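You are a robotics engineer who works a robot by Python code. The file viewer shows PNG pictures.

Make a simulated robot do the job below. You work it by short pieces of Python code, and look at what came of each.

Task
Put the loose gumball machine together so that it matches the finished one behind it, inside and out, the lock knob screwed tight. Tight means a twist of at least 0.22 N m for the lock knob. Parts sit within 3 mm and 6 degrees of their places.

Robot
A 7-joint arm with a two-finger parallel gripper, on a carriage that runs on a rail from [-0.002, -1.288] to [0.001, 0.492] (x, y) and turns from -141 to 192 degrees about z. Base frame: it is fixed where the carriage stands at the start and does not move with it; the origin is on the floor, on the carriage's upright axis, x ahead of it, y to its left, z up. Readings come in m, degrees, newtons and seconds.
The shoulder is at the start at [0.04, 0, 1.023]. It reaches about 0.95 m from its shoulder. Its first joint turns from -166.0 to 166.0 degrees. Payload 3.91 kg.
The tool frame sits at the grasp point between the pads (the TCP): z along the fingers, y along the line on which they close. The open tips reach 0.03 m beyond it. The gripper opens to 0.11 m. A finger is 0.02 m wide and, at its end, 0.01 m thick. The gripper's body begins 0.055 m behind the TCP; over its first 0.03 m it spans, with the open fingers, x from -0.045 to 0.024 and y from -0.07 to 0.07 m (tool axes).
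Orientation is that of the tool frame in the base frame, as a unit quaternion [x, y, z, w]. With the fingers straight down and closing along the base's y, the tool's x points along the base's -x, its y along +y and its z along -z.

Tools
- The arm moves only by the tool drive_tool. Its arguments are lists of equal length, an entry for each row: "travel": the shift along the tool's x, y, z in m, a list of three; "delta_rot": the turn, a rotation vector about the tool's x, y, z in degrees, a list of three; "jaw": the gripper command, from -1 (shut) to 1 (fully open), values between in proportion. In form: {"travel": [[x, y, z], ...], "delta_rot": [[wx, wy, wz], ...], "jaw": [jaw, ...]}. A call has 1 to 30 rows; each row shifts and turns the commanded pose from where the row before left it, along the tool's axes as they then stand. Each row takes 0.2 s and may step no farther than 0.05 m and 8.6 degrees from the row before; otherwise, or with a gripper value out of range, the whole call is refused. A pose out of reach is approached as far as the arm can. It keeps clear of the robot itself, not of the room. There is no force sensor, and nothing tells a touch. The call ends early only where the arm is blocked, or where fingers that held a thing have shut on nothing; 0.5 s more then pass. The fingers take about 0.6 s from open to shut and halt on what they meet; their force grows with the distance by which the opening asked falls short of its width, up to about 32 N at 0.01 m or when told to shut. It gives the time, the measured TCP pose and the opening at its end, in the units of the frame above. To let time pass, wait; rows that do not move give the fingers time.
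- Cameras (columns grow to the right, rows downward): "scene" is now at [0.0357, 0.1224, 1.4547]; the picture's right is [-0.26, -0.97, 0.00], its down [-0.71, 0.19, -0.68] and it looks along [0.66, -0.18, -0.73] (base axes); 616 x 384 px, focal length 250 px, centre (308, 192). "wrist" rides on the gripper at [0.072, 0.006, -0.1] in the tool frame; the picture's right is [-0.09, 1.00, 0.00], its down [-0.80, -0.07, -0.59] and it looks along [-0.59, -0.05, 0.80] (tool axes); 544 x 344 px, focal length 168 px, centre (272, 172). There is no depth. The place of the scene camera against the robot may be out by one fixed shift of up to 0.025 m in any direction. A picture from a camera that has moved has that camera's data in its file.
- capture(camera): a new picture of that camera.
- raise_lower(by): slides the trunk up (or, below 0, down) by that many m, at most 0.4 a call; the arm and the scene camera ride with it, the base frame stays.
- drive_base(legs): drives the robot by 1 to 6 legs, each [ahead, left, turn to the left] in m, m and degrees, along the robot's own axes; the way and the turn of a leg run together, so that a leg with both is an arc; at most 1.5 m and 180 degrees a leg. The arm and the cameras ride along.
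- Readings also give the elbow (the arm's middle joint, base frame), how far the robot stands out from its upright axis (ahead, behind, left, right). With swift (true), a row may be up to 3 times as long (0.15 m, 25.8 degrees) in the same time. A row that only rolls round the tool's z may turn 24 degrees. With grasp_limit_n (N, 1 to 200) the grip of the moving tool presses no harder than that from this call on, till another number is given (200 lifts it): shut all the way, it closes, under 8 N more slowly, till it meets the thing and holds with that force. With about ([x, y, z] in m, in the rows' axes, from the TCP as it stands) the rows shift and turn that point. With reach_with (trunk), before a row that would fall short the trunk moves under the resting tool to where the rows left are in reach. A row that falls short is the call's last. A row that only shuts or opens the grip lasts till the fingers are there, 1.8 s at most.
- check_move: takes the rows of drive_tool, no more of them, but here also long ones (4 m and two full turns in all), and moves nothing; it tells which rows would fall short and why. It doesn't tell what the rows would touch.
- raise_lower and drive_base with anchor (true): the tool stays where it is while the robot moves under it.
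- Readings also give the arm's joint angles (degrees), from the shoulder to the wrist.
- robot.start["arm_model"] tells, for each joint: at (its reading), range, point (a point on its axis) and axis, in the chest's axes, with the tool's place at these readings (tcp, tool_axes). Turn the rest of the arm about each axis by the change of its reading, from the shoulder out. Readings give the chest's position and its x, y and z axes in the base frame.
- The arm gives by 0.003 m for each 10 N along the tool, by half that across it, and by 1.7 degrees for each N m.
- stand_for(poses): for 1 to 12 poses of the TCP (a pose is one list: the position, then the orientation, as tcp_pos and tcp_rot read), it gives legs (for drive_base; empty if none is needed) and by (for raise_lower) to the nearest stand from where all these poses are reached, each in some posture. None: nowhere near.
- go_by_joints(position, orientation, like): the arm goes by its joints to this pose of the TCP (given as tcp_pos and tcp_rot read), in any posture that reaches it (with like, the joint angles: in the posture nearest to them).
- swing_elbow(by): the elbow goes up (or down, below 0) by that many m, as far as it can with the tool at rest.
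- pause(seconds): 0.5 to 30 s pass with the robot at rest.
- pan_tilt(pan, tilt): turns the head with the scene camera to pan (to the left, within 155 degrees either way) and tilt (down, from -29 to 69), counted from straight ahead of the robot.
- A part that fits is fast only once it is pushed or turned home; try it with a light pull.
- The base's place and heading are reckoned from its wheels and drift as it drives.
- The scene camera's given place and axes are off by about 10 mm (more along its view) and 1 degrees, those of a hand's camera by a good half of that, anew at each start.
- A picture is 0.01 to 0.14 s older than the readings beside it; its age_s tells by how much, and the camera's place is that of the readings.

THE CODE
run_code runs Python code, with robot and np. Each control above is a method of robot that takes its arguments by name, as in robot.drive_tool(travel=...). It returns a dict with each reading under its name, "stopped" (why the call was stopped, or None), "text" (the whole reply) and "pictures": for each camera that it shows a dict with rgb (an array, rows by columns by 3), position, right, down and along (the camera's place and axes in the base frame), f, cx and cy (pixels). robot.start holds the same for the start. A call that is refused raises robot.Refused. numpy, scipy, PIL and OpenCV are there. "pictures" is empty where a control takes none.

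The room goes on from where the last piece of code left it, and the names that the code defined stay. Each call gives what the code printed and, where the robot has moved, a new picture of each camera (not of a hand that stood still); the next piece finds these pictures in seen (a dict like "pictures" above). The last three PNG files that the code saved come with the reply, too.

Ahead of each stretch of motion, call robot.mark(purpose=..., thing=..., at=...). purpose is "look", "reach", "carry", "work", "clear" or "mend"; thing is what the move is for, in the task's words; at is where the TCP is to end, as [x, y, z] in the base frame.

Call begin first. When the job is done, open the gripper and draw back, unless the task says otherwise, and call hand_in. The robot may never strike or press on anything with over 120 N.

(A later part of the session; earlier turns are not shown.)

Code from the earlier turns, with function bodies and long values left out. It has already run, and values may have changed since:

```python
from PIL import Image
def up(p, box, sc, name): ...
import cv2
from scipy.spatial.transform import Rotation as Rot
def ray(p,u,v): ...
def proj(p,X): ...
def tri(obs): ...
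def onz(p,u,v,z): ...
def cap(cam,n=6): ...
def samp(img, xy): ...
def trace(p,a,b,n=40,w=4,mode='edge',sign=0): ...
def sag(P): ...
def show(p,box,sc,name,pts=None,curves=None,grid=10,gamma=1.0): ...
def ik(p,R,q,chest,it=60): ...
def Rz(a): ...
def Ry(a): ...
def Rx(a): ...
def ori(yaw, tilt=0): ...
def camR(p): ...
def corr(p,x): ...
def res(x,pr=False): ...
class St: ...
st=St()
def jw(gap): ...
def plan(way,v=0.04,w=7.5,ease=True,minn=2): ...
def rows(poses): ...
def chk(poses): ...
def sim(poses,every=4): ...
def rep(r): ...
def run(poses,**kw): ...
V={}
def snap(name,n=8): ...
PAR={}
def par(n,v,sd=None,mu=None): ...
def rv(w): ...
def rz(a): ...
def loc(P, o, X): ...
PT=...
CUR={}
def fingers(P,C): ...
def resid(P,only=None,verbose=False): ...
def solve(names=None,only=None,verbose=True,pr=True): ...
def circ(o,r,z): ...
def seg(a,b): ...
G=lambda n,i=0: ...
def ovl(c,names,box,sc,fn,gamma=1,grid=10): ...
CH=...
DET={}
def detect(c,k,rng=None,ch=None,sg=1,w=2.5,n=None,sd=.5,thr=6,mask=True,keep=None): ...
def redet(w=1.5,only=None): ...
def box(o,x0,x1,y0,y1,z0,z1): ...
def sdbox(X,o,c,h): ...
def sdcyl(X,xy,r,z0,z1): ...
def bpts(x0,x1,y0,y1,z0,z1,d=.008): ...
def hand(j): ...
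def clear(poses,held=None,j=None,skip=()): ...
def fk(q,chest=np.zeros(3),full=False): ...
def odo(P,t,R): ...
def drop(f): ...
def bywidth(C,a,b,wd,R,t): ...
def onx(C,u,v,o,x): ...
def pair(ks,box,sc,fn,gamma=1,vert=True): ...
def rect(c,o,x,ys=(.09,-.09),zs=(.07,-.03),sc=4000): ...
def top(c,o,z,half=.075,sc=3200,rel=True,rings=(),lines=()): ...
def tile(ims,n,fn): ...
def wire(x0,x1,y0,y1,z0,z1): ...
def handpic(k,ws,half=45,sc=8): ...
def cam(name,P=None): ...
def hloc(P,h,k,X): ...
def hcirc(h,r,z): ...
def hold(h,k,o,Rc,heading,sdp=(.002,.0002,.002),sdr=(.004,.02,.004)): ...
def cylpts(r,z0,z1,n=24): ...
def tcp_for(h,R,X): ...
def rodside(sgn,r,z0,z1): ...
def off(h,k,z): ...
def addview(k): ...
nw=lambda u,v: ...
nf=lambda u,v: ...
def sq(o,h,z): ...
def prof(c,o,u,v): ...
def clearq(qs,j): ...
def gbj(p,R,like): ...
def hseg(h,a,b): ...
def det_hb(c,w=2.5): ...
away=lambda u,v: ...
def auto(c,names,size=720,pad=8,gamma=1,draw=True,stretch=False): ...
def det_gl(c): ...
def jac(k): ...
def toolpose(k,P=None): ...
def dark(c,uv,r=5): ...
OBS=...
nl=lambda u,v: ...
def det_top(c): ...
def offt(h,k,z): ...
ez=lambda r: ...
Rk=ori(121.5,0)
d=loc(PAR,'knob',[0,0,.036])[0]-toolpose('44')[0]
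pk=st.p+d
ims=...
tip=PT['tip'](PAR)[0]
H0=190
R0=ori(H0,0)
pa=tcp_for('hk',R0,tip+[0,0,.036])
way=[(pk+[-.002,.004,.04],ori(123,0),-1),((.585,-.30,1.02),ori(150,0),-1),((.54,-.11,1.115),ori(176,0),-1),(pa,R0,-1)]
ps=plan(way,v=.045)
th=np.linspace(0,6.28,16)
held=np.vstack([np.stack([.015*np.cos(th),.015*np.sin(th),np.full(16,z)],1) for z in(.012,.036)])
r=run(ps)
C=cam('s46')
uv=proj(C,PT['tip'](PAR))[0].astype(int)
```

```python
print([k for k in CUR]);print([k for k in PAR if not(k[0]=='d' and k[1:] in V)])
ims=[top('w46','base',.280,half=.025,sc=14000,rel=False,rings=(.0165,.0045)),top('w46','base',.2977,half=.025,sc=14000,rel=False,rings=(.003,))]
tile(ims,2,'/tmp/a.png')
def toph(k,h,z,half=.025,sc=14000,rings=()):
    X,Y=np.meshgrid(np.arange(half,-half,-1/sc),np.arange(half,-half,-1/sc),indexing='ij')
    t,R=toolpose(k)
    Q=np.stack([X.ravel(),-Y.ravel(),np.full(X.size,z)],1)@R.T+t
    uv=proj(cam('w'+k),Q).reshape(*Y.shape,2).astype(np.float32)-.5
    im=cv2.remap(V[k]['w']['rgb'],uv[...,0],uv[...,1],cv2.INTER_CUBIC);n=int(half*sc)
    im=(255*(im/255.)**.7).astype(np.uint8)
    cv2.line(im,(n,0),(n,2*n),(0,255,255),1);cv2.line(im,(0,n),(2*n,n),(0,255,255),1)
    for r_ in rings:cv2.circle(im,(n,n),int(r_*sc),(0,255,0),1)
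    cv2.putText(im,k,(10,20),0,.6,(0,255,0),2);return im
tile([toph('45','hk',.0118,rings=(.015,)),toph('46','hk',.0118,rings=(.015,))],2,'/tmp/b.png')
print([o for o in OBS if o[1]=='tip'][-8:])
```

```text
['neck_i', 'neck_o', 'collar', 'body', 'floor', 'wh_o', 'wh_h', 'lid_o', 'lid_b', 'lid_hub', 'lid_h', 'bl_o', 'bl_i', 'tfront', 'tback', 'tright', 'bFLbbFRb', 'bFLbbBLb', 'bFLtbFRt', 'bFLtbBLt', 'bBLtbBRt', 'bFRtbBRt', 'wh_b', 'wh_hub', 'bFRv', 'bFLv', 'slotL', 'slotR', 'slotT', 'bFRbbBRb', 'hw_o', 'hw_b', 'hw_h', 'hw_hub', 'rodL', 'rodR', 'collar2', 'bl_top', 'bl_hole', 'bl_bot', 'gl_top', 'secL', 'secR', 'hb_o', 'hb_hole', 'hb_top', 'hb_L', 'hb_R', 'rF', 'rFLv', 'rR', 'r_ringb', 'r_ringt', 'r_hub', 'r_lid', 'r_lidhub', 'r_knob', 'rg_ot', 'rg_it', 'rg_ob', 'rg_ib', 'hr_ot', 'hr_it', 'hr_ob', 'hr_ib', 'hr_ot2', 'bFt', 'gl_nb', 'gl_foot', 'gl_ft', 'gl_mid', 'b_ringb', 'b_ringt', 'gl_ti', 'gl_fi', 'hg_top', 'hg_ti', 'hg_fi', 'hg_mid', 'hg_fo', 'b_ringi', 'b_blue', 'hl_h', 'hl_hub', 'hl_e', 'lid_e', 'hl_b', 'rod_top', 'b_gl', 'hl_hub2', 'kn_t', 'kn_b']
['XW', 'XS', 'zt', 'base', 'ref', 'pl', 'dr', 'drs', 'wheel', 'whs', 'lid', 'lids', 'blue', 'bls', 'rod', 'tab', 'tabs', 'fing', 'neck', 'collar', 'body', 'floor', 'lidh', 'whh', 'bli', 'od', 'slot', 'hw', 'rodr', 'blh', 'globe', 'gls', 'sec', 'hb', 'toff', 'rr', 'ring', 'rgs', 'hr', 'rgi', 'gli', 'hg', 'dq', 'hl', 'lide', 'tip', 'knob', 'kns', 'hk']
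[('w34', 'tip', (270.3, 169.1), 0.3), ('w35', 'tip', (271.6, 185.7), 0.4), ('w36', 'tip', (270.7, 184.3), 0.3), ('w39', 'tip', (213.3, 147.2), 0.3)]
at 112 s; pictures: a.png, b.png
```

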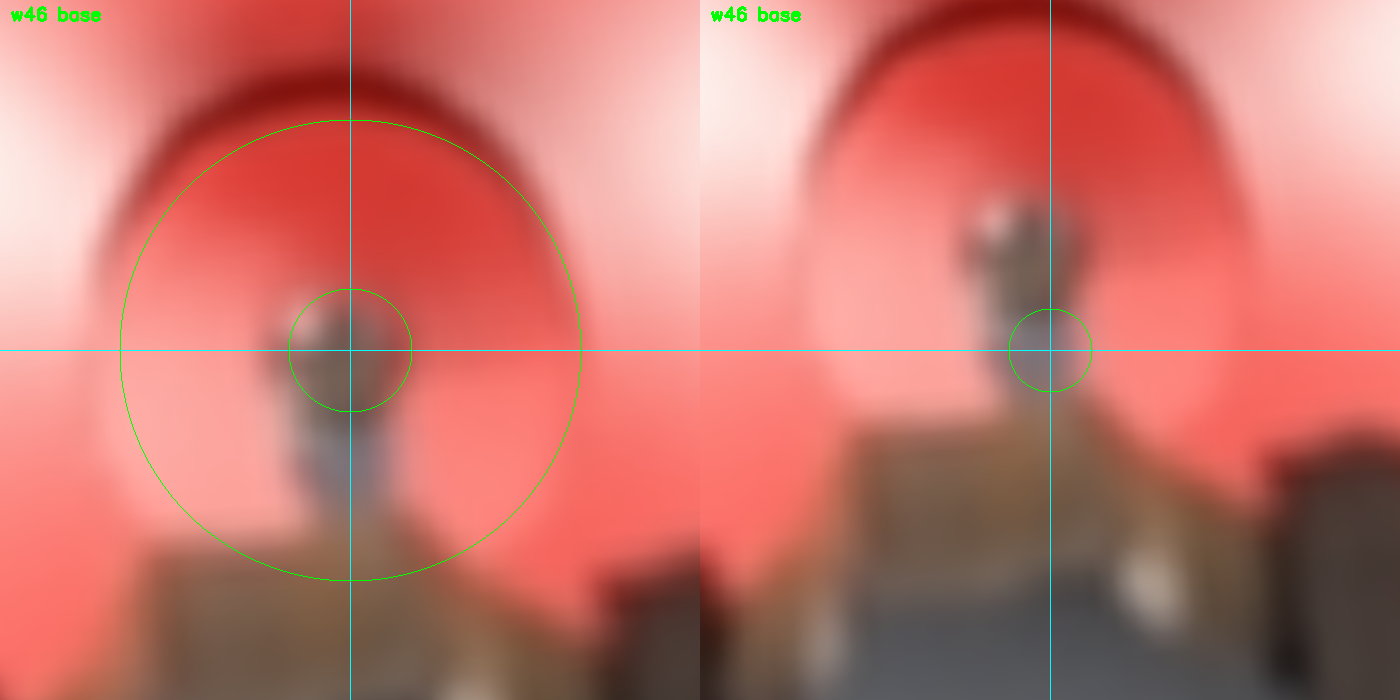

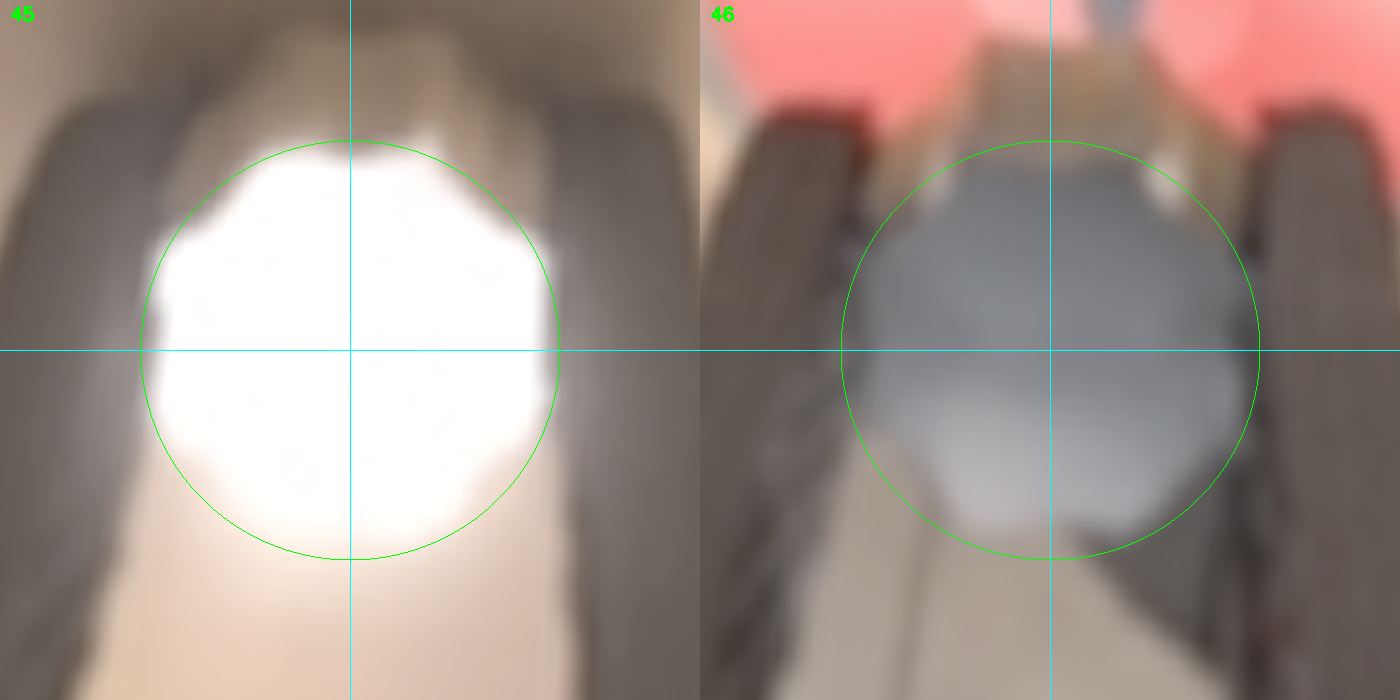

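```python
print(PAR['lid'],PAR['lids'],PAR['lide'],PAR['lidh'],PAR['base'],PAR['kns'])
tile([auto('w46',['lid_e','lid_hub','lid_h'],size=700),auto('w46',['lid_e','lid_hub','lid_h'],size=700,draw=False)],2,'/tmp/a.png')
print(DET.get(('w42','lid_e')),[ (k,v) for k,v in DET.items() if 'lid' in k[1] or 'hl_' in k[1]][-8:], CH)
```

```text
[0.4936 0.3101 0.0006] [0.053  0.008  0.0282 0.0179] [0.052 0.009] [0.0043] [ 0.5195 -0.0086 -0.003 ] [0.0145 0.023 ]
None [(('w4', 'lid_h'), {'rng': None, 'ch': 'R', 'sg': -1, 'n': None, 'sd': 0.5, 'thr': 6, 'mask': True, 'keep': None}), (('w4', 'lid_hub'), {'rng': (-70, 50), 'ch': 'R', 'sg': 1, 'n': None, 'sd': 0.5, 'thr': 6, 'mask': True, 'keep': None}), (('w37', 'lid_h'), {'rng': None, 'ch': 'R', 'sg': -1, 'n': None, 'sd': 0.5, 'thr': 6, 'mask': True, 'keep': None}), (('w37', 'lid_hub'), {'rng': (125, 235), 'ch': 'R', 'sg': 1, 'n': None, 'sd': 0.5, 'thr': 6, 'mask': True, 'keep': None}), (('w39', 'hl_h'), {'rng': (100, 260), 'ch': 'R', 'sg': -1, 'n': None, 'sd': 0.5, 'thr': 6, 'mask': False, 'keep': None}), (('w38', 'hl_h'), {'rng': (-70, 70), 'ch': 'R', 'sg': -1, 'n': None, 'sd': 0.5, 'thr': 3, 'mask': False, 'keep': None}), (('w39', 'hl_hub'), {'rng': (130, 230), 'ch': 'R', 'sg': 1, 'n': None, 'sd': 0.5, 'thr': 6, 'mask': False, 'keep': None}), (('w39', 'hl_hub2'), {'rng': (-45, 45), 'ch': 'R', 'sg': -1, 'n': None, 'sd': 0.5, 'thr': 6, 'mask': False, 'keep': None})] {'red': array([ 1. , -1.3,  0. ]), 'yel': array([ 0.3,  1. , -1. ]), 'blu': array([-1.,  0.,  1.]), 'lum': array([0.5, 0.3, 0.2]), 'R': array([1., 0., 0.]), 'B': array([0., 0., 1.])}
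at 112 s; pictures: a.png
```

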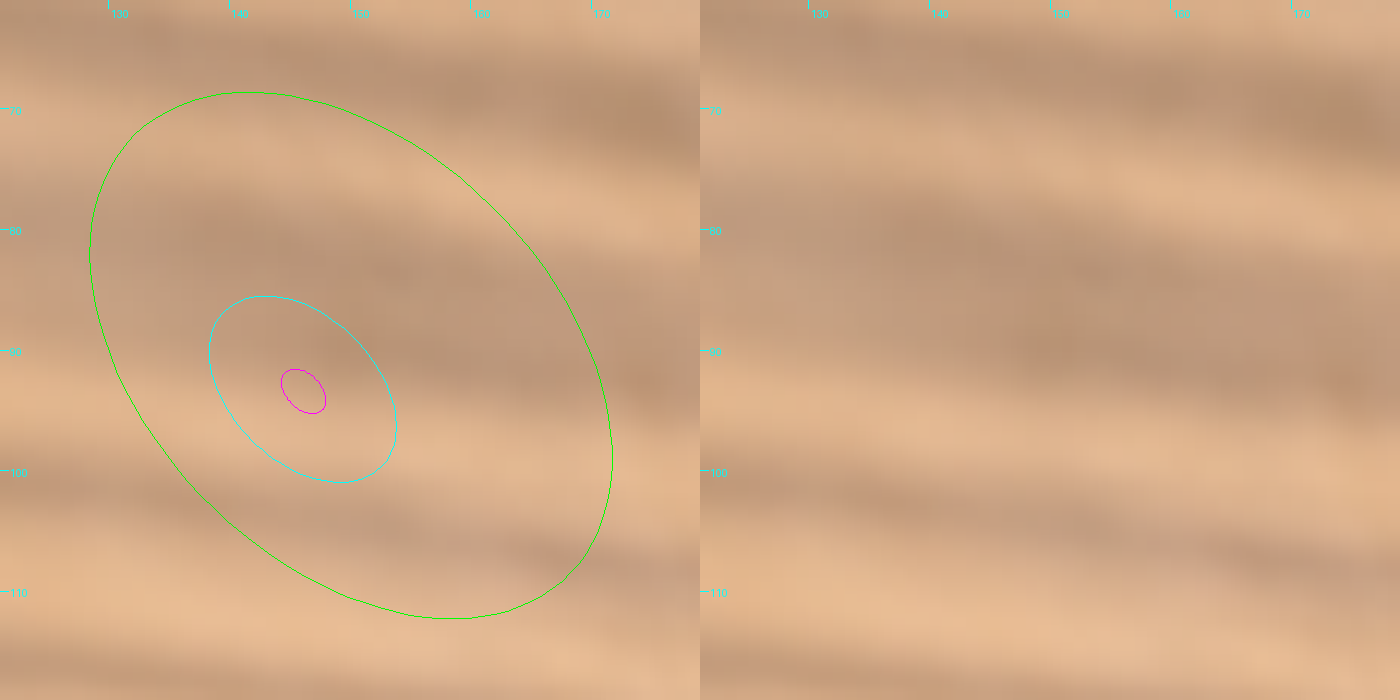

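```python
par('ml',[0,.0008,0],[.003,.003,.001]);par('mlr',[.053,.0179],[.0005,.0005])
def mcirc(r,z):
    def f(P,t,C):
        rr=r(P);return loc(P,'base',np.stack([rr*np.cos(t),rr*np.sin(t),np.full(len(t),z)],1)+P['ml'])
    f.closed=True;return f
CUR['ml_t']=mcirc(lambda P:P['mlr'][0],.2598);CUR['ml_b']=mcirc(lambda P:P['mlr'][0],.2518);CUR['ml_hub']=mcirc(lambda P:P['mlr'][1],.280)
def det_ml(c,hd):
    a=hd-180
    detect(c,'ml_t',[(a+45,a+125),(a-125,a-45)],'red',1,w=2)
    detect(c,'ml_b',[(a-35,a+35)],'red',1,w=2)
    detect(c,'ml_hub',[(a-55,a+55)],'R',1,w=1.5,n=12)
det_ml('w46',190)
```

```text
at 112 s; pictures: none, as the robot has not moved
```

```python
solve(['ml','mlr'],only=lambda c,k:k.startswith('ml_'))
tile([auto('w46',['ml_t','ml_b','ml_hub'],size=900)],1,'/tmp/a.png')
```

```text
w46 ml_t 29 m-0.23 s0.32 | w46 ml_b 16 m0.13 s0.07 | w46 ml_hub 11 m-0.27 s0.46 | 
ml [-0.0013  0.0008  0.0012] +- [0.0004 0.0001 0.0009]
mlr [0.0541 0.0183] +- [0.0002 0.0002]
at 112 s; pictures: a.png
```

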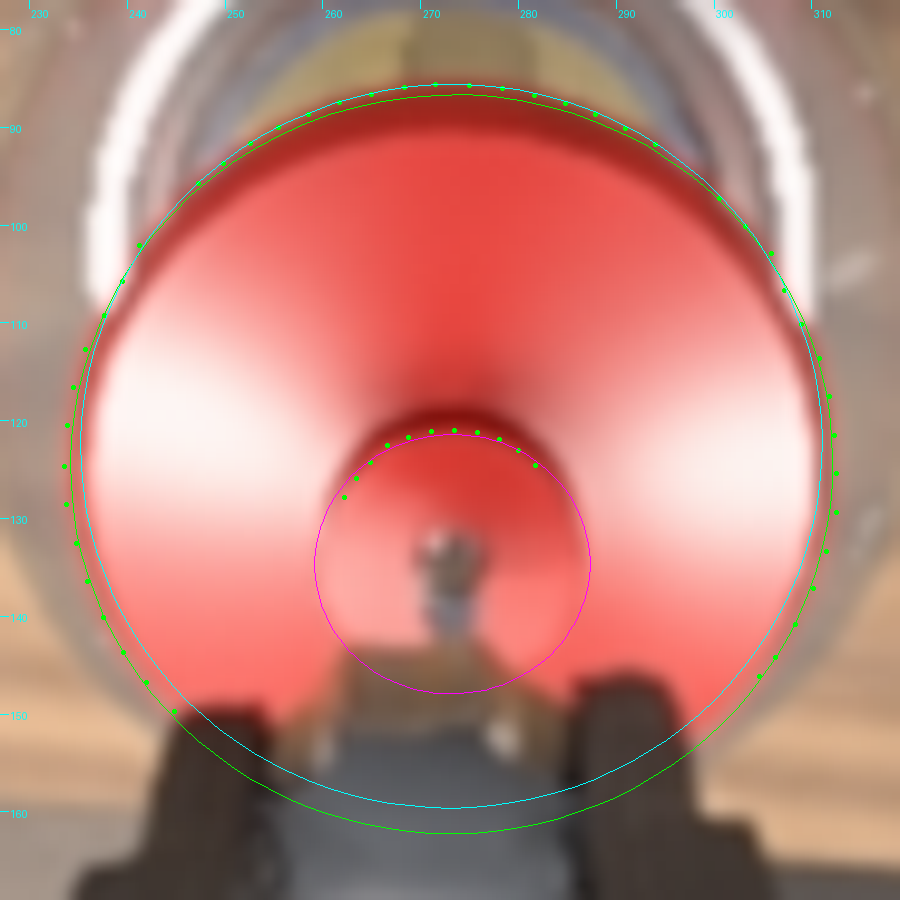

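```python
C=cam('s46');t,R=toolpose('46');th=np.linspace(0,6.284,60)
kt=np.stack([.0145*np.cos(th),.0145*np.sin(th),np.full(60,.0118)],1)@R.T+t
PAR['ml']=np.array([-.0006,.0008,0])
cs=[proj(C,kt)]+[proj(C,CUR[k](PAR,th,C)) for k in('ml_t','ml_b','ml_hub')]
show(C,(185,135,245,205),14,'/tmp/b.png',curves=cs,pts=proj(C,loc(PAR,'base',[[-.0006,.0008,.2977],[-.0006,.0008,.28]])))
```

```text
at 112 s; pictures: b.png
```

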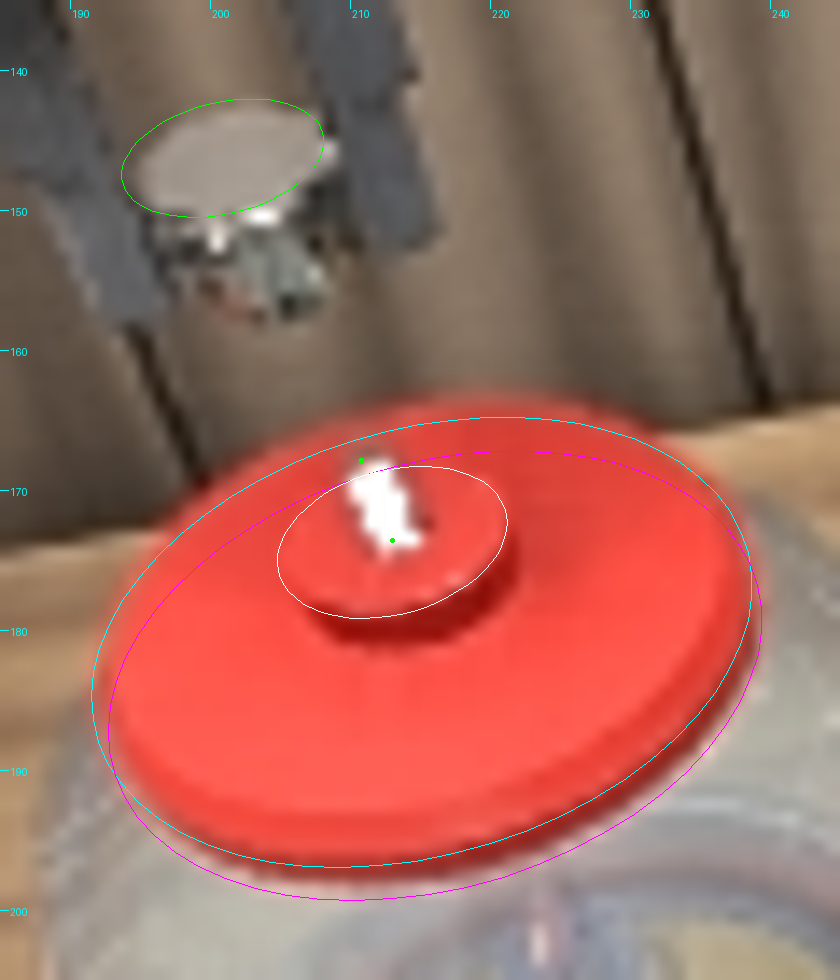

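```python
p1=st.p+[-.002,-.0031,-.031]
r=run(plan([(p1,R0,-1)],v=.015))
snap('47');addview('47')
print(ez(r));offt('hk','47',0)
ml46=np.array([-.0013,.0008,.0012]);PAR['ml']=ml46.copy()
det_ml('w47',190)
solve(['d47'],only=lambda c,k:c=='w47',pr=['d47'])
offt('hk','47',0)
tile([auto('w47',['ml_t','ml_b','ml_hub'],size=900)],1,'/tmp/a.png')
def scn(k,fn='/tmp/b.png',box=(185,140,245,200)):
    C=cam('s'+k);t,R=toolpose(k);th=np.linspace(0,6.284,60)
    kt=np.stack([.0145*np.cos(th),.0145*np.sin(th),np.full(60,.0118)],1)@R.T+t
    cs=[proj(C,kt)]+[proj(C,CUR[k](PAR,th,C)) for k in('ml_b','ml_hub')]
    show(C,box,12,'/tmp/t.bmp',curves=cs);a=np.array(Image.open('/tmp/t.bmp'));show(C,box,12,'/tmp/t.bmp');tile([a,np.array(Image.open('/tmp/t.bmp'))],2,fn)
scn('47')
```

```text
t 113.1 stop None cmd [ 0.518  -0.0106  1.0795] err mm [-0.1 -0.2 -0.6] deg [ 0.01 -0.11 -0.02] gap 0.029
   q [7.0, 26.8, 44.6, 87.3, -19.3, 73.6, -150.2] chest [0.0002, -0.2304, 1.0231] fk err [ 1.2  0.9 -0.4]
-0.0005460825654217683
part-tip mm [-2.4 -2.   4.1] axis deg [-0.01 -0.07] tool-cmd [-0.4  1.  -0.9]
w47 ml_t 29 m-0.20 s0.32 | w47 ml_b 19 m0.17 s0.12 | w47 ml_hub 6 m-0.17 s0.14 | 
d47 [ 0.0008  0.0005  0.0002  0.0001 -0.0002 -0.    ] +- [0.0002 0.0002 0.0004 0.0012 0.0012 0.0012]
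part-tip mm [-1.6 -1.5  4.3] axis deg [-0.02 -0.08] tool-cmd [ 0.4  1.6 -0.7]
at 113 s; pictures: scene, wrist, a.png, b.png
```

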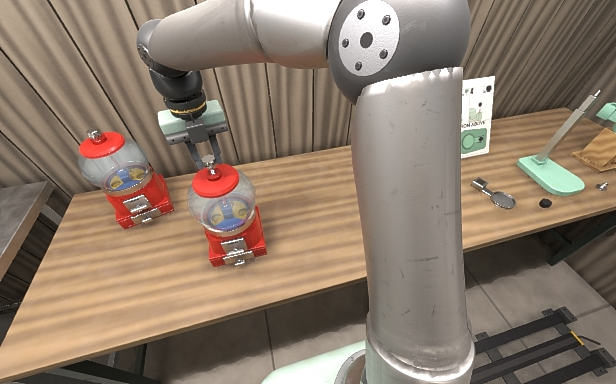

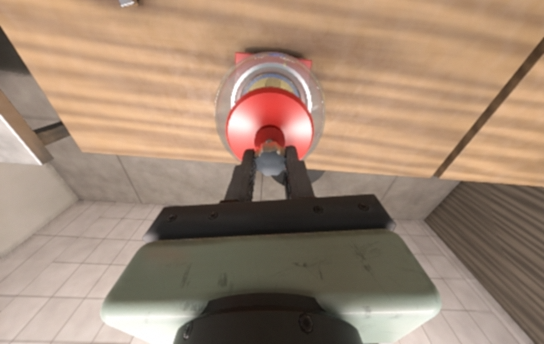

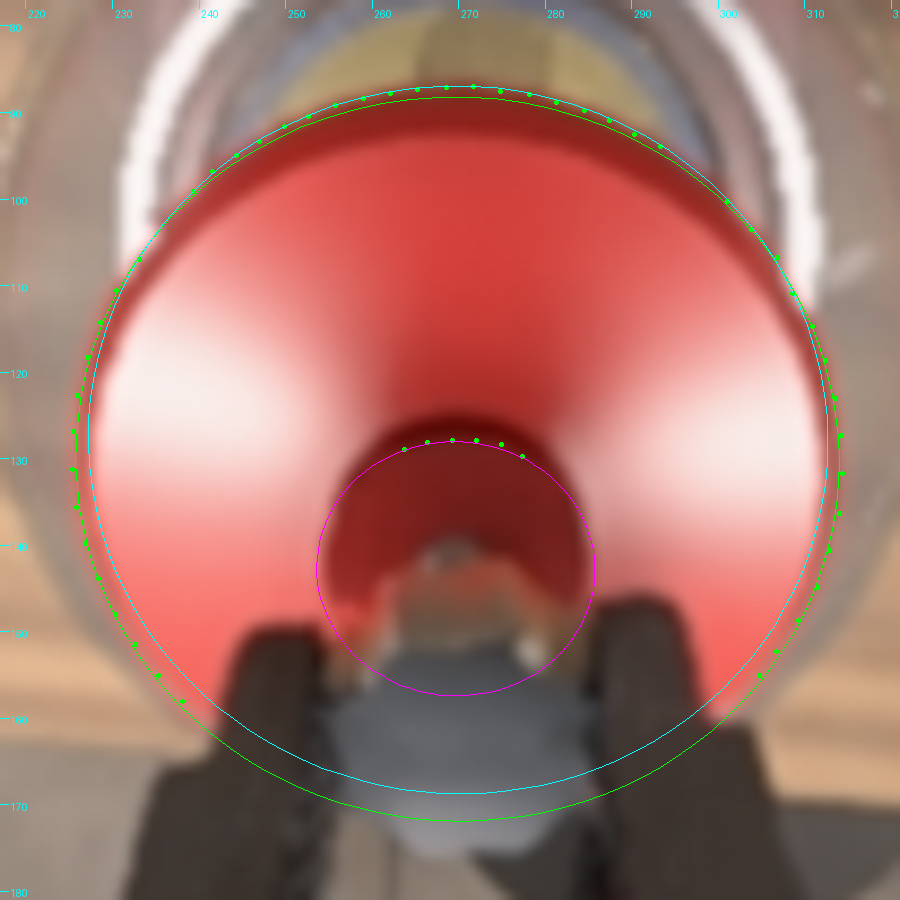

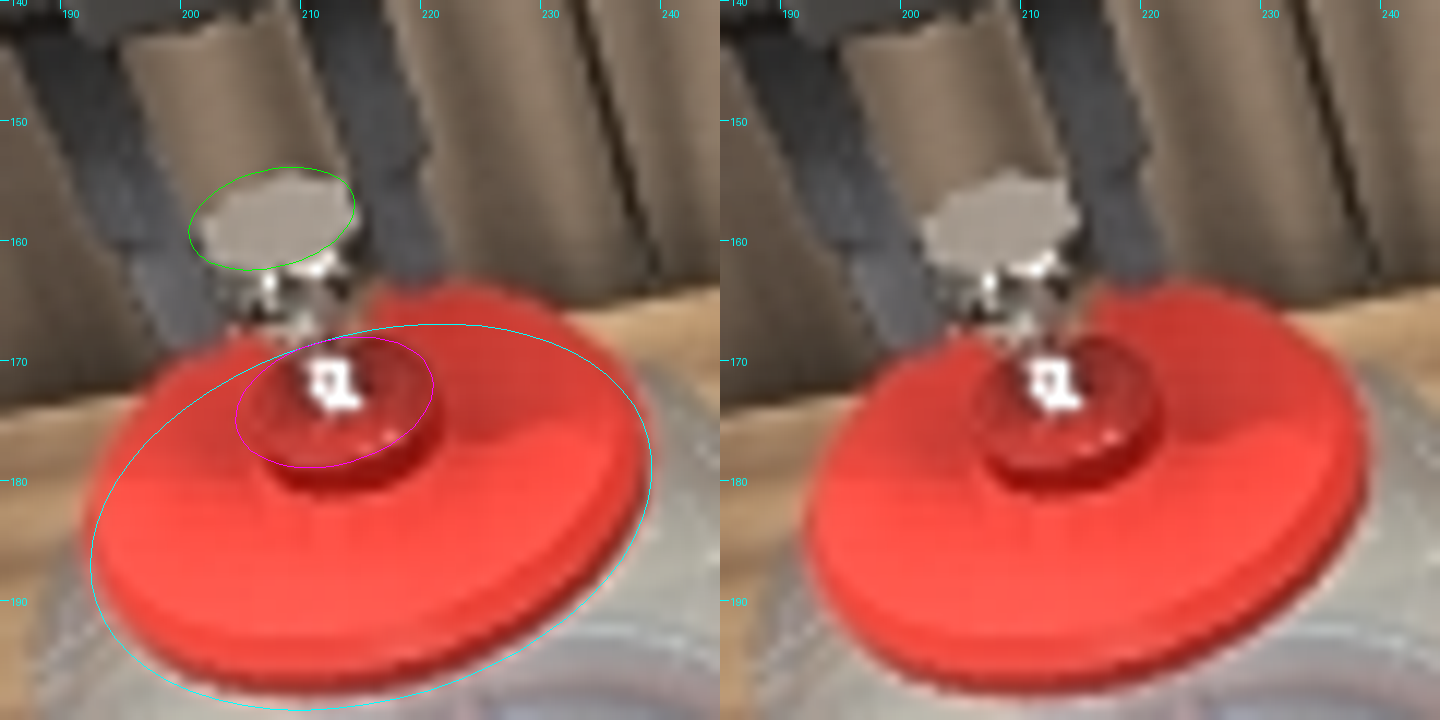

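```python
p=st.p+[.0005,.0009,-.003]
r=run([(p,R0,-1),(p+[0,0,-.0025],R0,-1),(p+[0,0,-.0045],R0,-1)])
print('ez',ez(r))
while ez(r)<.0006 and st.p[2]>1.060:
    r=run([(st.p+[0,0,-.003],R0,-1)]);print('ez',ez(r))
snap('48');addview('48')
def chk_k(k,hd):
    det_ml('w'+k,hd)
    solve(['d'+k],only=lambda c,kk:c=='w'+k,pr=['d'+k])
    offt('hk',k,0)
    tile([auto('w'+k,['ml_t','ml_b','ml_hub'],size=700),toph(k,'hk',.0118,rings=(.015,))],2,'/tmp/a.png');scn(k)
chk_k('48',190)
```

```text
t 114.0 stop None cmd [ 0.5185 -0.0097  1.072 ] err mm [0.9 0.8 0.1] deg [ 0.01 -0.11 -0.02] gap 0.029
   q [6.8, 27.3, 44.4, 87.8, -19.6, 72.9, -149.9] chest [0.0002, -0.2303, 1.0231] fk err [ 1.2  0.6 -0.2]
ez -9.044964447646464e-05
t 114.4 stop None cmd [ 0.5185 -0.0097  1.069 ] err mm [ 1.5  0.8 -0.4] deg [ 0.12 -0.1  -0.02] gap 0.029
   q [6.8, 27.4, 44.3, 88.1, -19.7, 72.4, -149.8] chest [0.0001, -0.2303, 1.0231] fk err [1.6 0.5 0. ]
ez -0.00022043104881364073
t 114.9 stop None cmd [ 0.5185 -0.0097  1.066 ] err mm [ 0.2  1.6 -0.8] deg [ 0.13 -0.22 -0.02] gap 0.029
   q [6.8, 27.4, 44.3, 88.7, -19.8, 71.8, -149.6] chest [0.0002, -0.2303, 1.0231] fk err [ 0.5  1.  -0.5]
ez -0.000670682147045909
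t 115.3 stop None cmd [ 0.5185 -0.0097  1.063 ] err mm [0.4 1.  1. ] deg [ 0.13 -0.22 -0.02] gap 0.029
   q [6.7, 27.6, 44.2, 88.7, -19.9, 71.6, -149.6] chest [0.0002, -0.2304, 1.0232] fk err [1.4 1.2 0.8]
ez 0.0008845379190149938
w48 ml_t 29 m-0.07 s0.39 | w48 ml_b 21 m0.09 s0.08 | 
d48 [-0.      0.0007  0.0009  0.0001  0.0002 -0.    ] +- [0.0001 0.0001 0.0004 0.0012 0.0012 0.0012]
part-tip mm [ -0.9  -0.1 -10.4] axis deg [-0.02 -0.13] tool-cmd [0.6 2.  1.1]
at 115 s; pictures: scene, wrist, a.png, b.png
```

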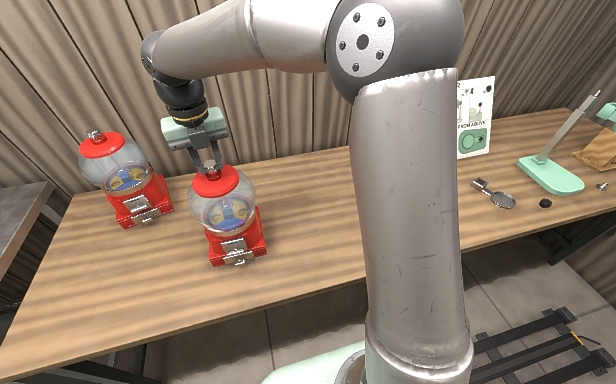

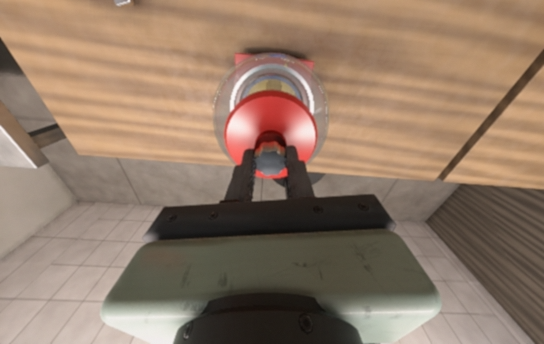

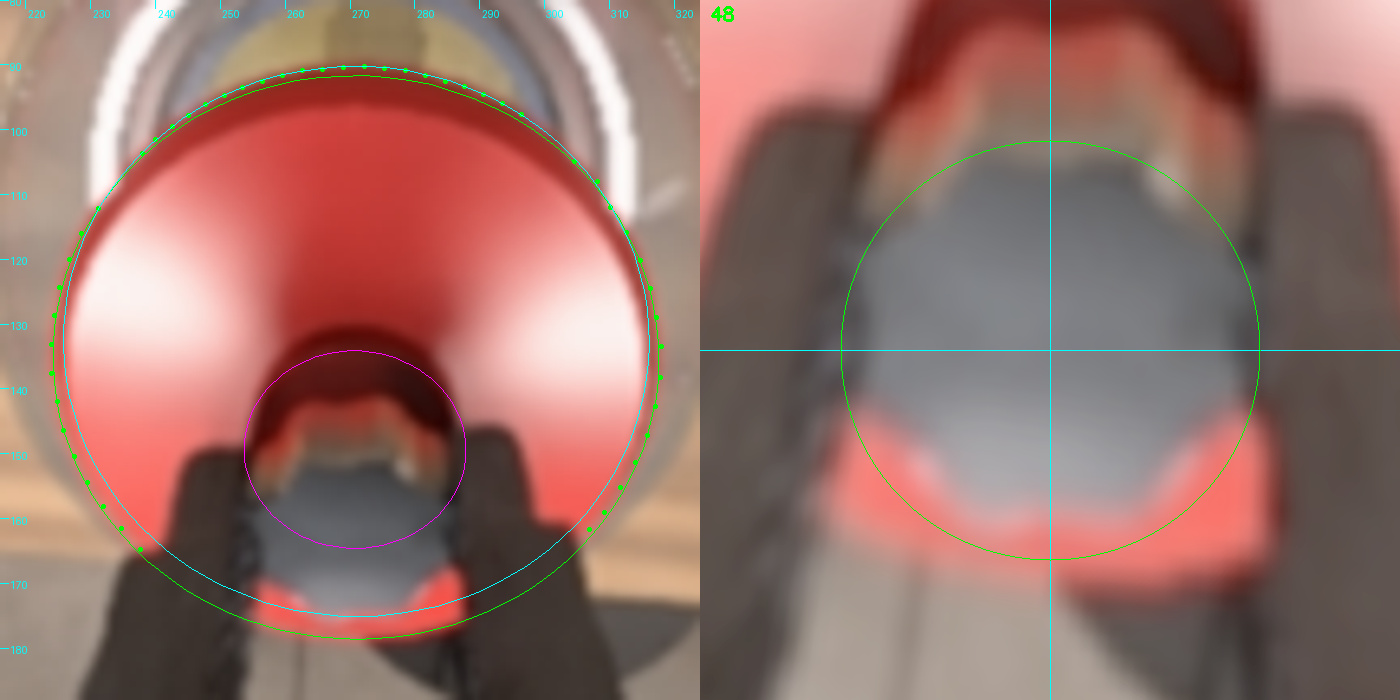

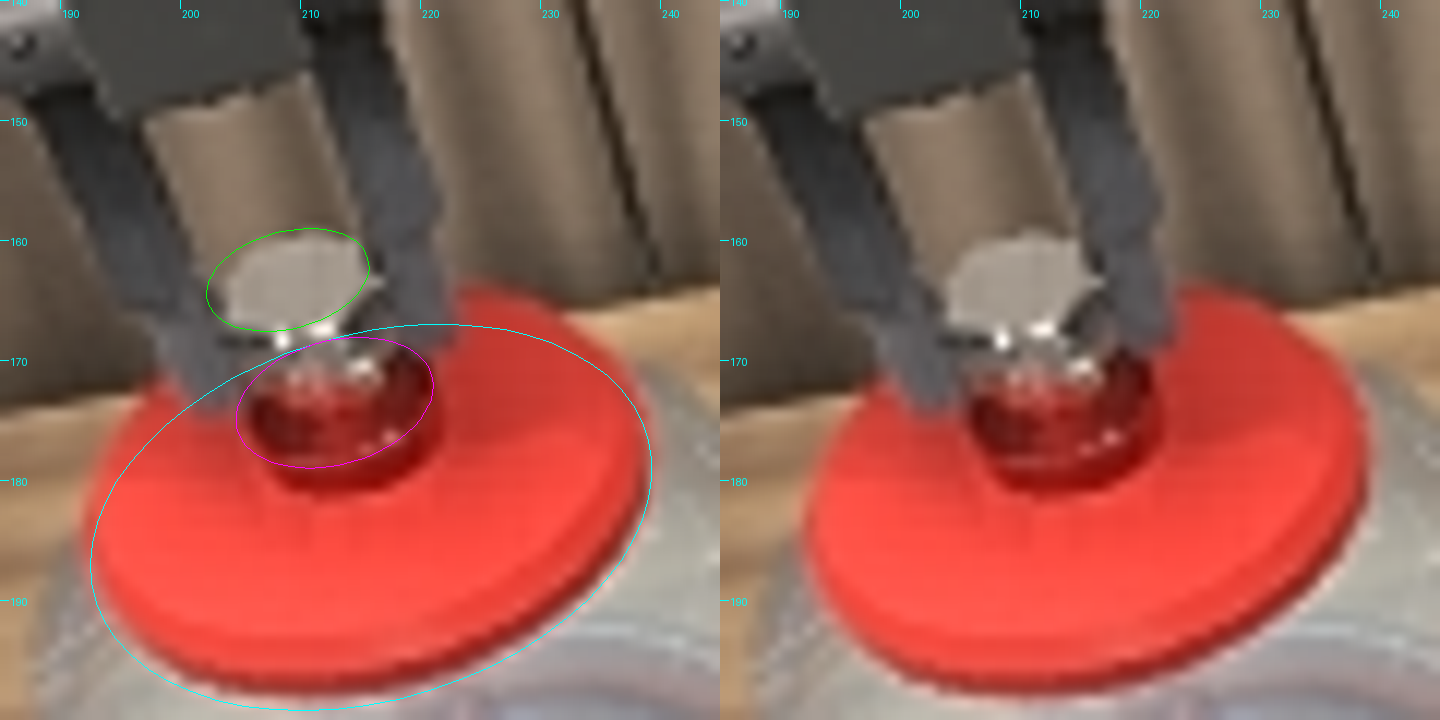

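```python
st.h=190.
cxy=np.array([.5188,-.0094]);a190=st.p[:2]-cxy
def pxy(h): return cxy+(Rz(h-190)@np.r_[a190,0])[:2]
def turnposes(deg,dz,jaw,step=22.5):
    n=max(1,int(np.ceil(abs(deg)/step)));wt=np.ones(n)
    if n>=3:
        wt=np.r_[.5,np.ones(n-1),.5]
    s=np.cumsum(wt)/wt.sum()
    return [(np.r_[pxy(st.h-deg*u),st.p[2]+dz*u],ori(st.h-deg*u,0),jaw) for u in s]
def lag(r):
    a=Rot.from_matrix(Rot.from_quat(r['tcp_rot']).as_matrix()@st.R.T).as_rotvec(degrees=True)[2]
    b=Rot.from_matrix(fk(r['joint angles'],np.array(r['chest position']))[1]@st.R.T).as_rotvec(degrees=True)[2]
    return round(a,2),round(b,2)
LOG=[]
def turn(deg,dz,jaw=-1,step=22.5,**kw):
    ps=turnposes(deg,dz,jaw,step);r=run(ps,**kw);st.h-=deg
    LOG.append((st.h,st.p[2],ez(r),lag(r),r['finger_gap']));print('   h',st.h,'z meas %.4f ez %.1f'%(st.p[2]+ez(r),ez(r)*1000),'lag',lag(r));return r
print(lag(r),st.p[2]+ez(r))
ps=turnposes(135,-.001,-1);print(np.round(rows(ps)[0],5),np.round(rows(ps)[1],2))
robot.mark(purpose='work',thing='lock knob',at=[float(cxy[0]),float(cxy[1]),1.057])
try:
    r=turn(135,-.001,grasp_limit_n=12)
    snap('49');addview('49');chk_k('49',st.h)
except robot.Refused as e: print(e)
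```

```text
(np.float64(-0.02), np.float64(0.0)) 1.06392911313497
[[-0.0001 -0.0001  0.0001]
 [-0.0001 -0.0001  0.0002]
 [-0.0001 -0.0001  0.0002]
 [-0.0001 -0.0001  0.0002]
 [-0.0001 -0.0001  0.0002]
 [-0.0001 -0.0001  0.0002]
 [-0.0001 -0.0001  0.0001]] [[ 0.    0.   11.25]
 [ 0.    0.   22.5 ]
 [ 0.    0.   22.5 ]
 [ 0.    0.   22.5 ]
 [ 0.    0.   22.5 ]
 [ 0.    0.   22.5 ]
 [ 0.    0.   11.25]]
t 117.1 stop None cmd [ 0.5188 -0.009   1.062 ] err mm [1.1 0.7 0.7] deg [ 0.11 -0.2   0.03] gap 0.0291
   q [-12.0, 22.9, 17.4, 88.7, -7.1, 69.1, -24.7] chest [0.0003, -0.2303, 1.0231] fk err [1.7 1.6 1.1]
   h 55.0 z meas 1.0629 ez 0.9 lag (np.float64(0.03), np.float64(0.21))
w49 ml_t 25 m0.14 s0.22 | w49 ml_hub 4 m-0.07 s0.07 | 
d49 [-0.0014 -0.0012  0.0012 -0.0002  0.0003  0.    ] +- [0.0002 0.0002 0.0004 0.0012 0.0012 0.0012]
part-tip mm [ -1.   -0.2 -10.6] axis deg [-0.25 -0.2 ] tool-cmd [0.  1.3 1.9]
at 117 s; pictures: scene, wrist, a.png, b.png
```

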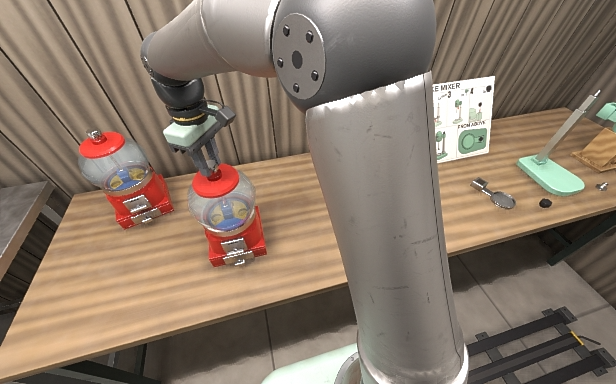

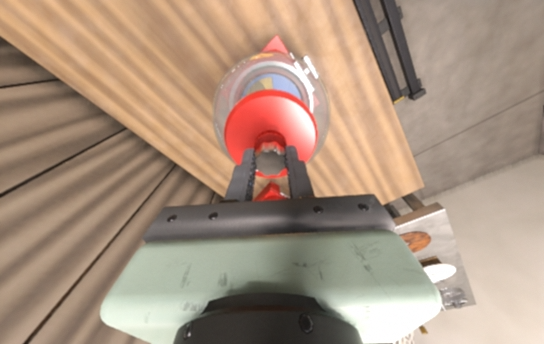

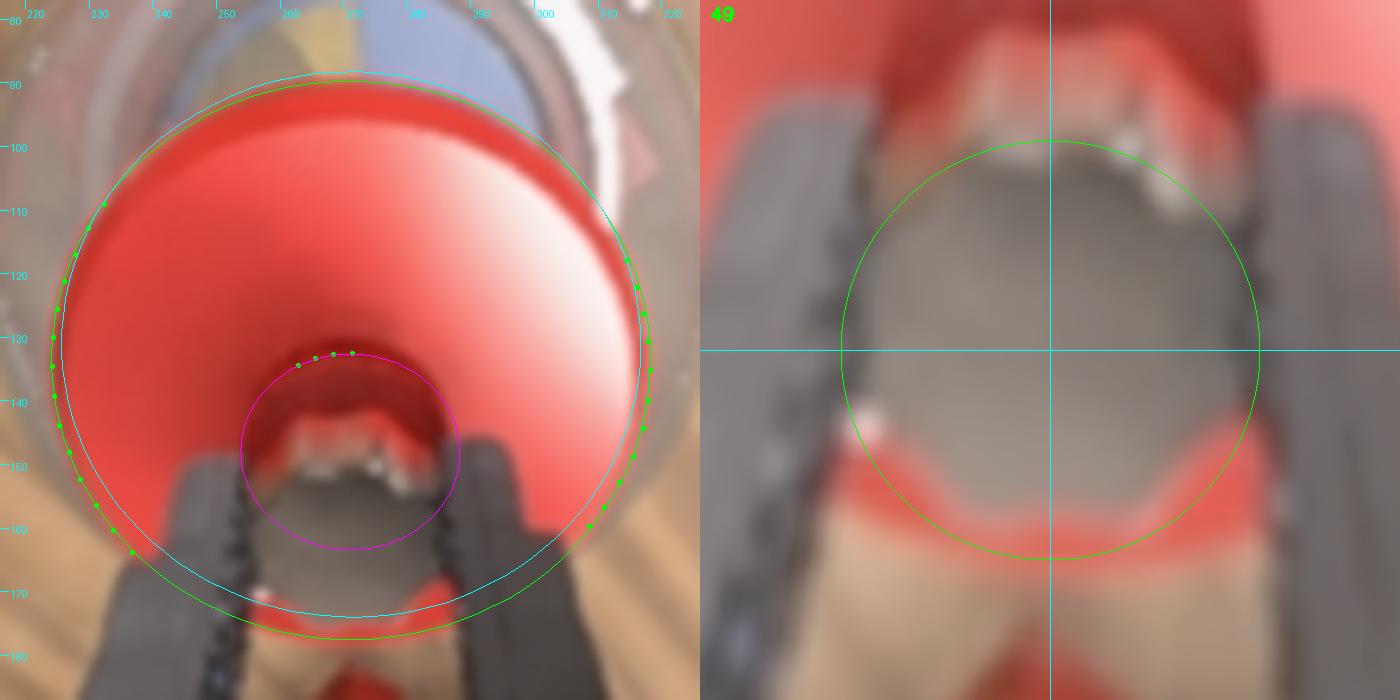

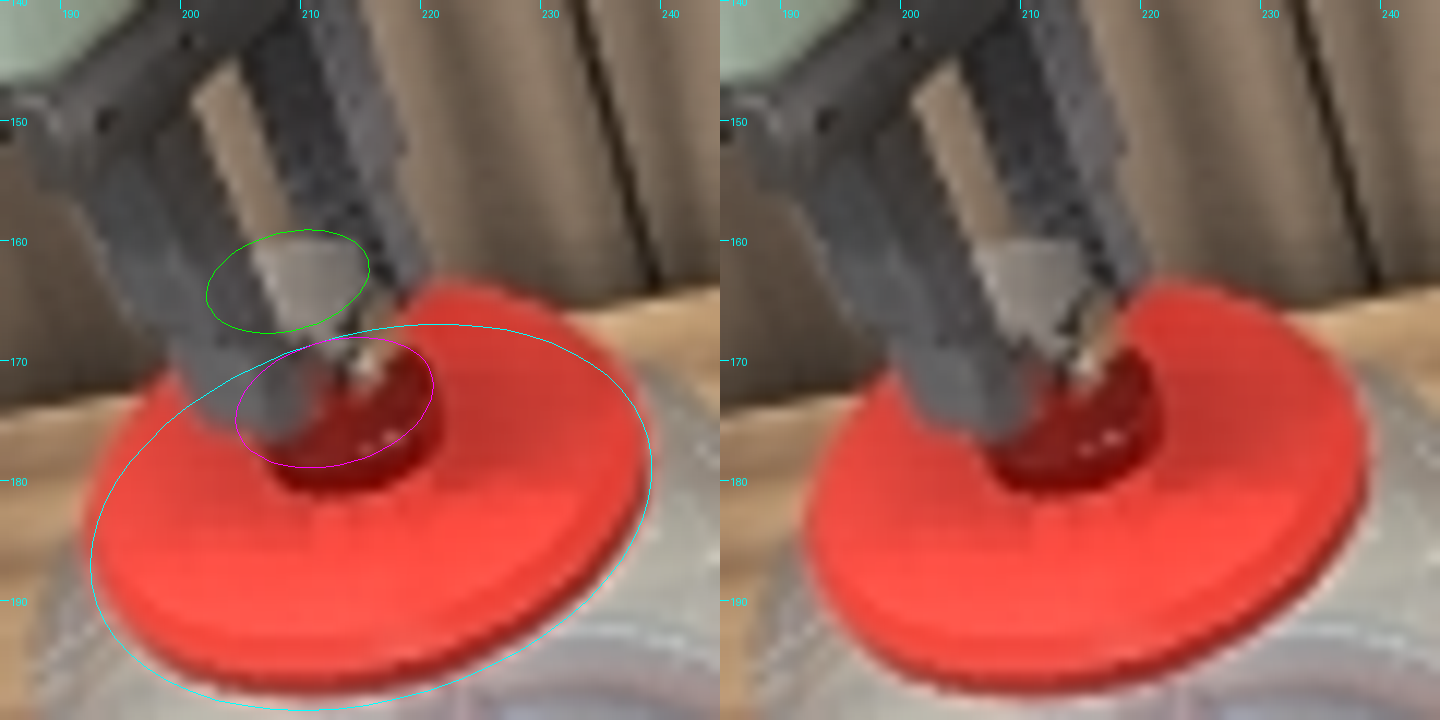

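```python
print(r["joints allow a turn about the tool's z of"])
r=turn(180,-.0012)
print(r["joints allow a turn about the tool's z of"])
snap('50');addview('50');chk_k('50',st.h)
```

```text
[210.0, -190.0]
t 119.2 stop None cmd [ 0.5188 -0.0098  1.0608] err mm [1.  1.6 1.6] deg [ 0.36 -0.2   0.18] gap 0.0291
   q [-35.9, 22.6, -14.8, 88.9, 6.2, 69.0, 144.7] chest [0.0001, -0.2303, 1.0232] fk err [1.1 0.9 2. ]
   h -125.0 z meas 1.0626 ez 1.8 lag (np.float64(0.18), np.float64(0.2))
[30.0, -360.0]
w50 ml_t 29 m0.09 s0.20 | w50 ml_b 21 m0.11 s0.10 | w50 ml_hub 4 m-0.78 s0.06 | 
d50 [-0.0002  0.0014  0.0019  0.0003 -0.0001 -0.    ] +- [0.0001 0.0001 0.0004 0.0012 0.0012 0.0012]
part-tip mm [ -1.2   0.5 -10.8] axis deg [-0.15 -0.25] tool-cmd [0.  2.6 2.9]
at 119 s; pictures: scene, wrist, a.png, b.png
```

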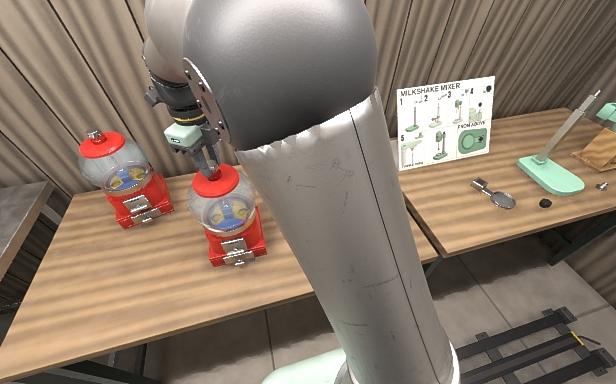

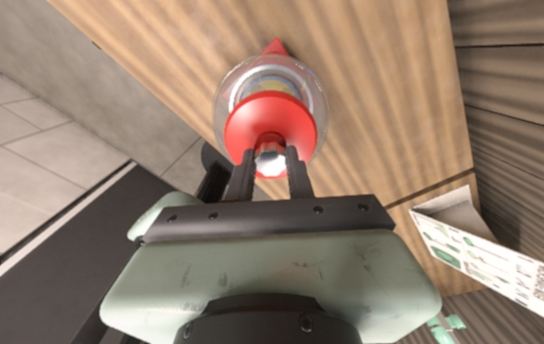

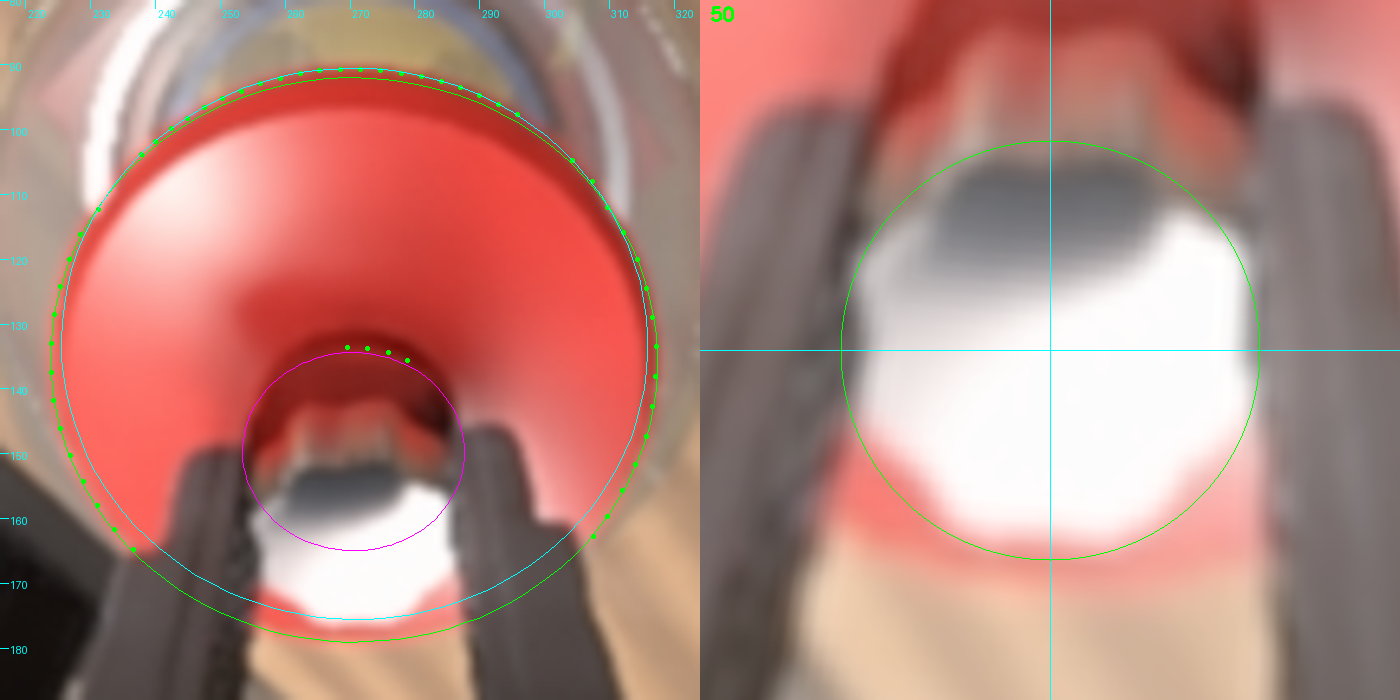

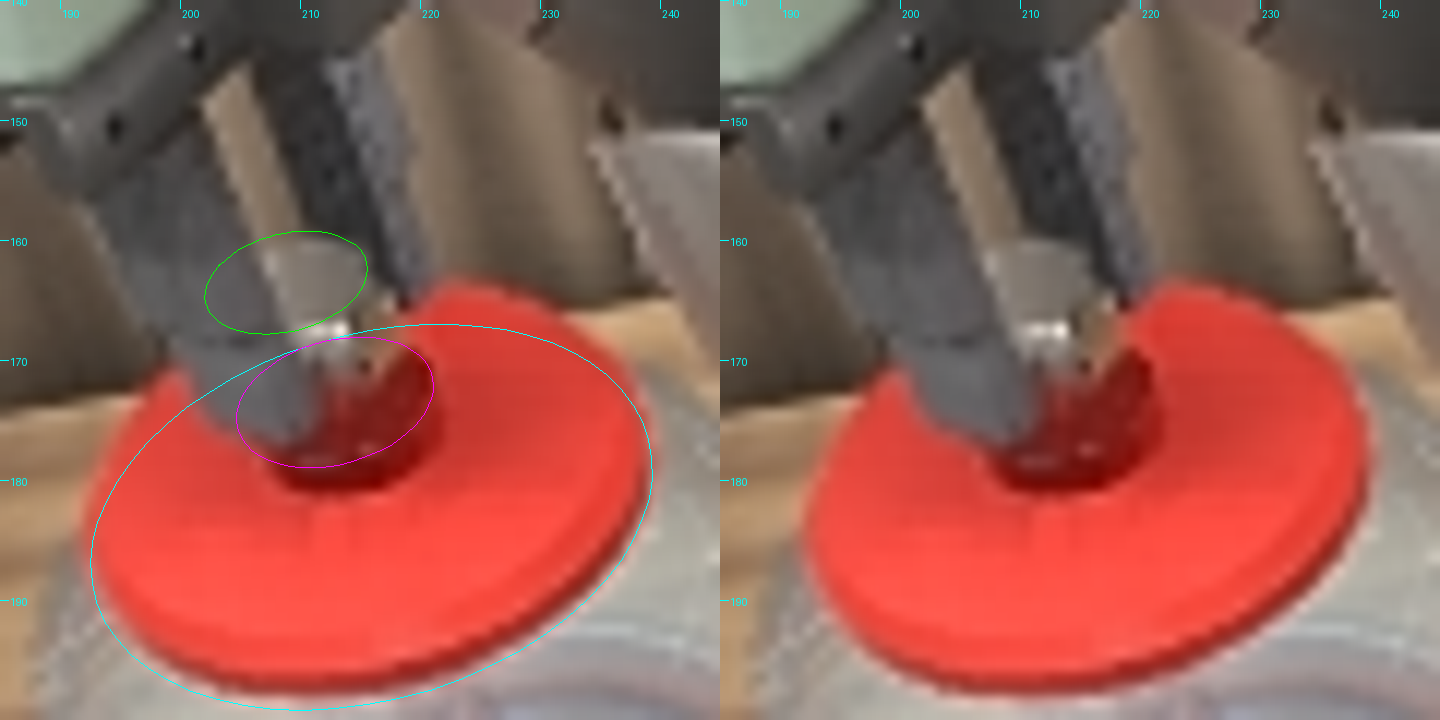

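```python
r=run([(st.p+[0,0,.002],st.R,-1),(st.p+[0,0,.0042],st.R,-1)])
print('z meas %.4f ez %.1f'%(st.p[2]+ez(r),ez(r)*1000),lag(r))
snap('51');addview('51');chk_k('51',st.h)
```

```text
t 119.7 stop None cmd [ 0.5188 -0.0098  1.065 ] err mm [ 1.   1.7 -2.6] deg [ 0.21 -0.15  0.13] gap 0.0291
   q [-35.9, 22.5, -14.8, 88.9, 6.2, 69.1, 144.8] chest [0.0005, -0.2301, 1.023] fk err [ 1.1  0.9 -1.5]
z meas 1.0630 ez -2.1 (np.float64(0.13), np.float64(0.1))
w51 ml_t 29 m0.08 s0.18 | w51 ml_b 21 m0.12 s0.10 | w51 ml_hub 4 m-0.77 s0.08 | 
d51 [-0.0002  0.0015  0.0017  0.0003 -0.0001 -0.    ] +- [0.0001 0.0001 0.0004 0.0012 0.0012 0.0012]
part-tip mm [ -1.1   0.5 -10.8] axis deg [-0.09 -0.21] tool-cmd [ 0.1  2.7 -1.3]
at 120 s; pictures: scene, wrist, a.png, b.png
```

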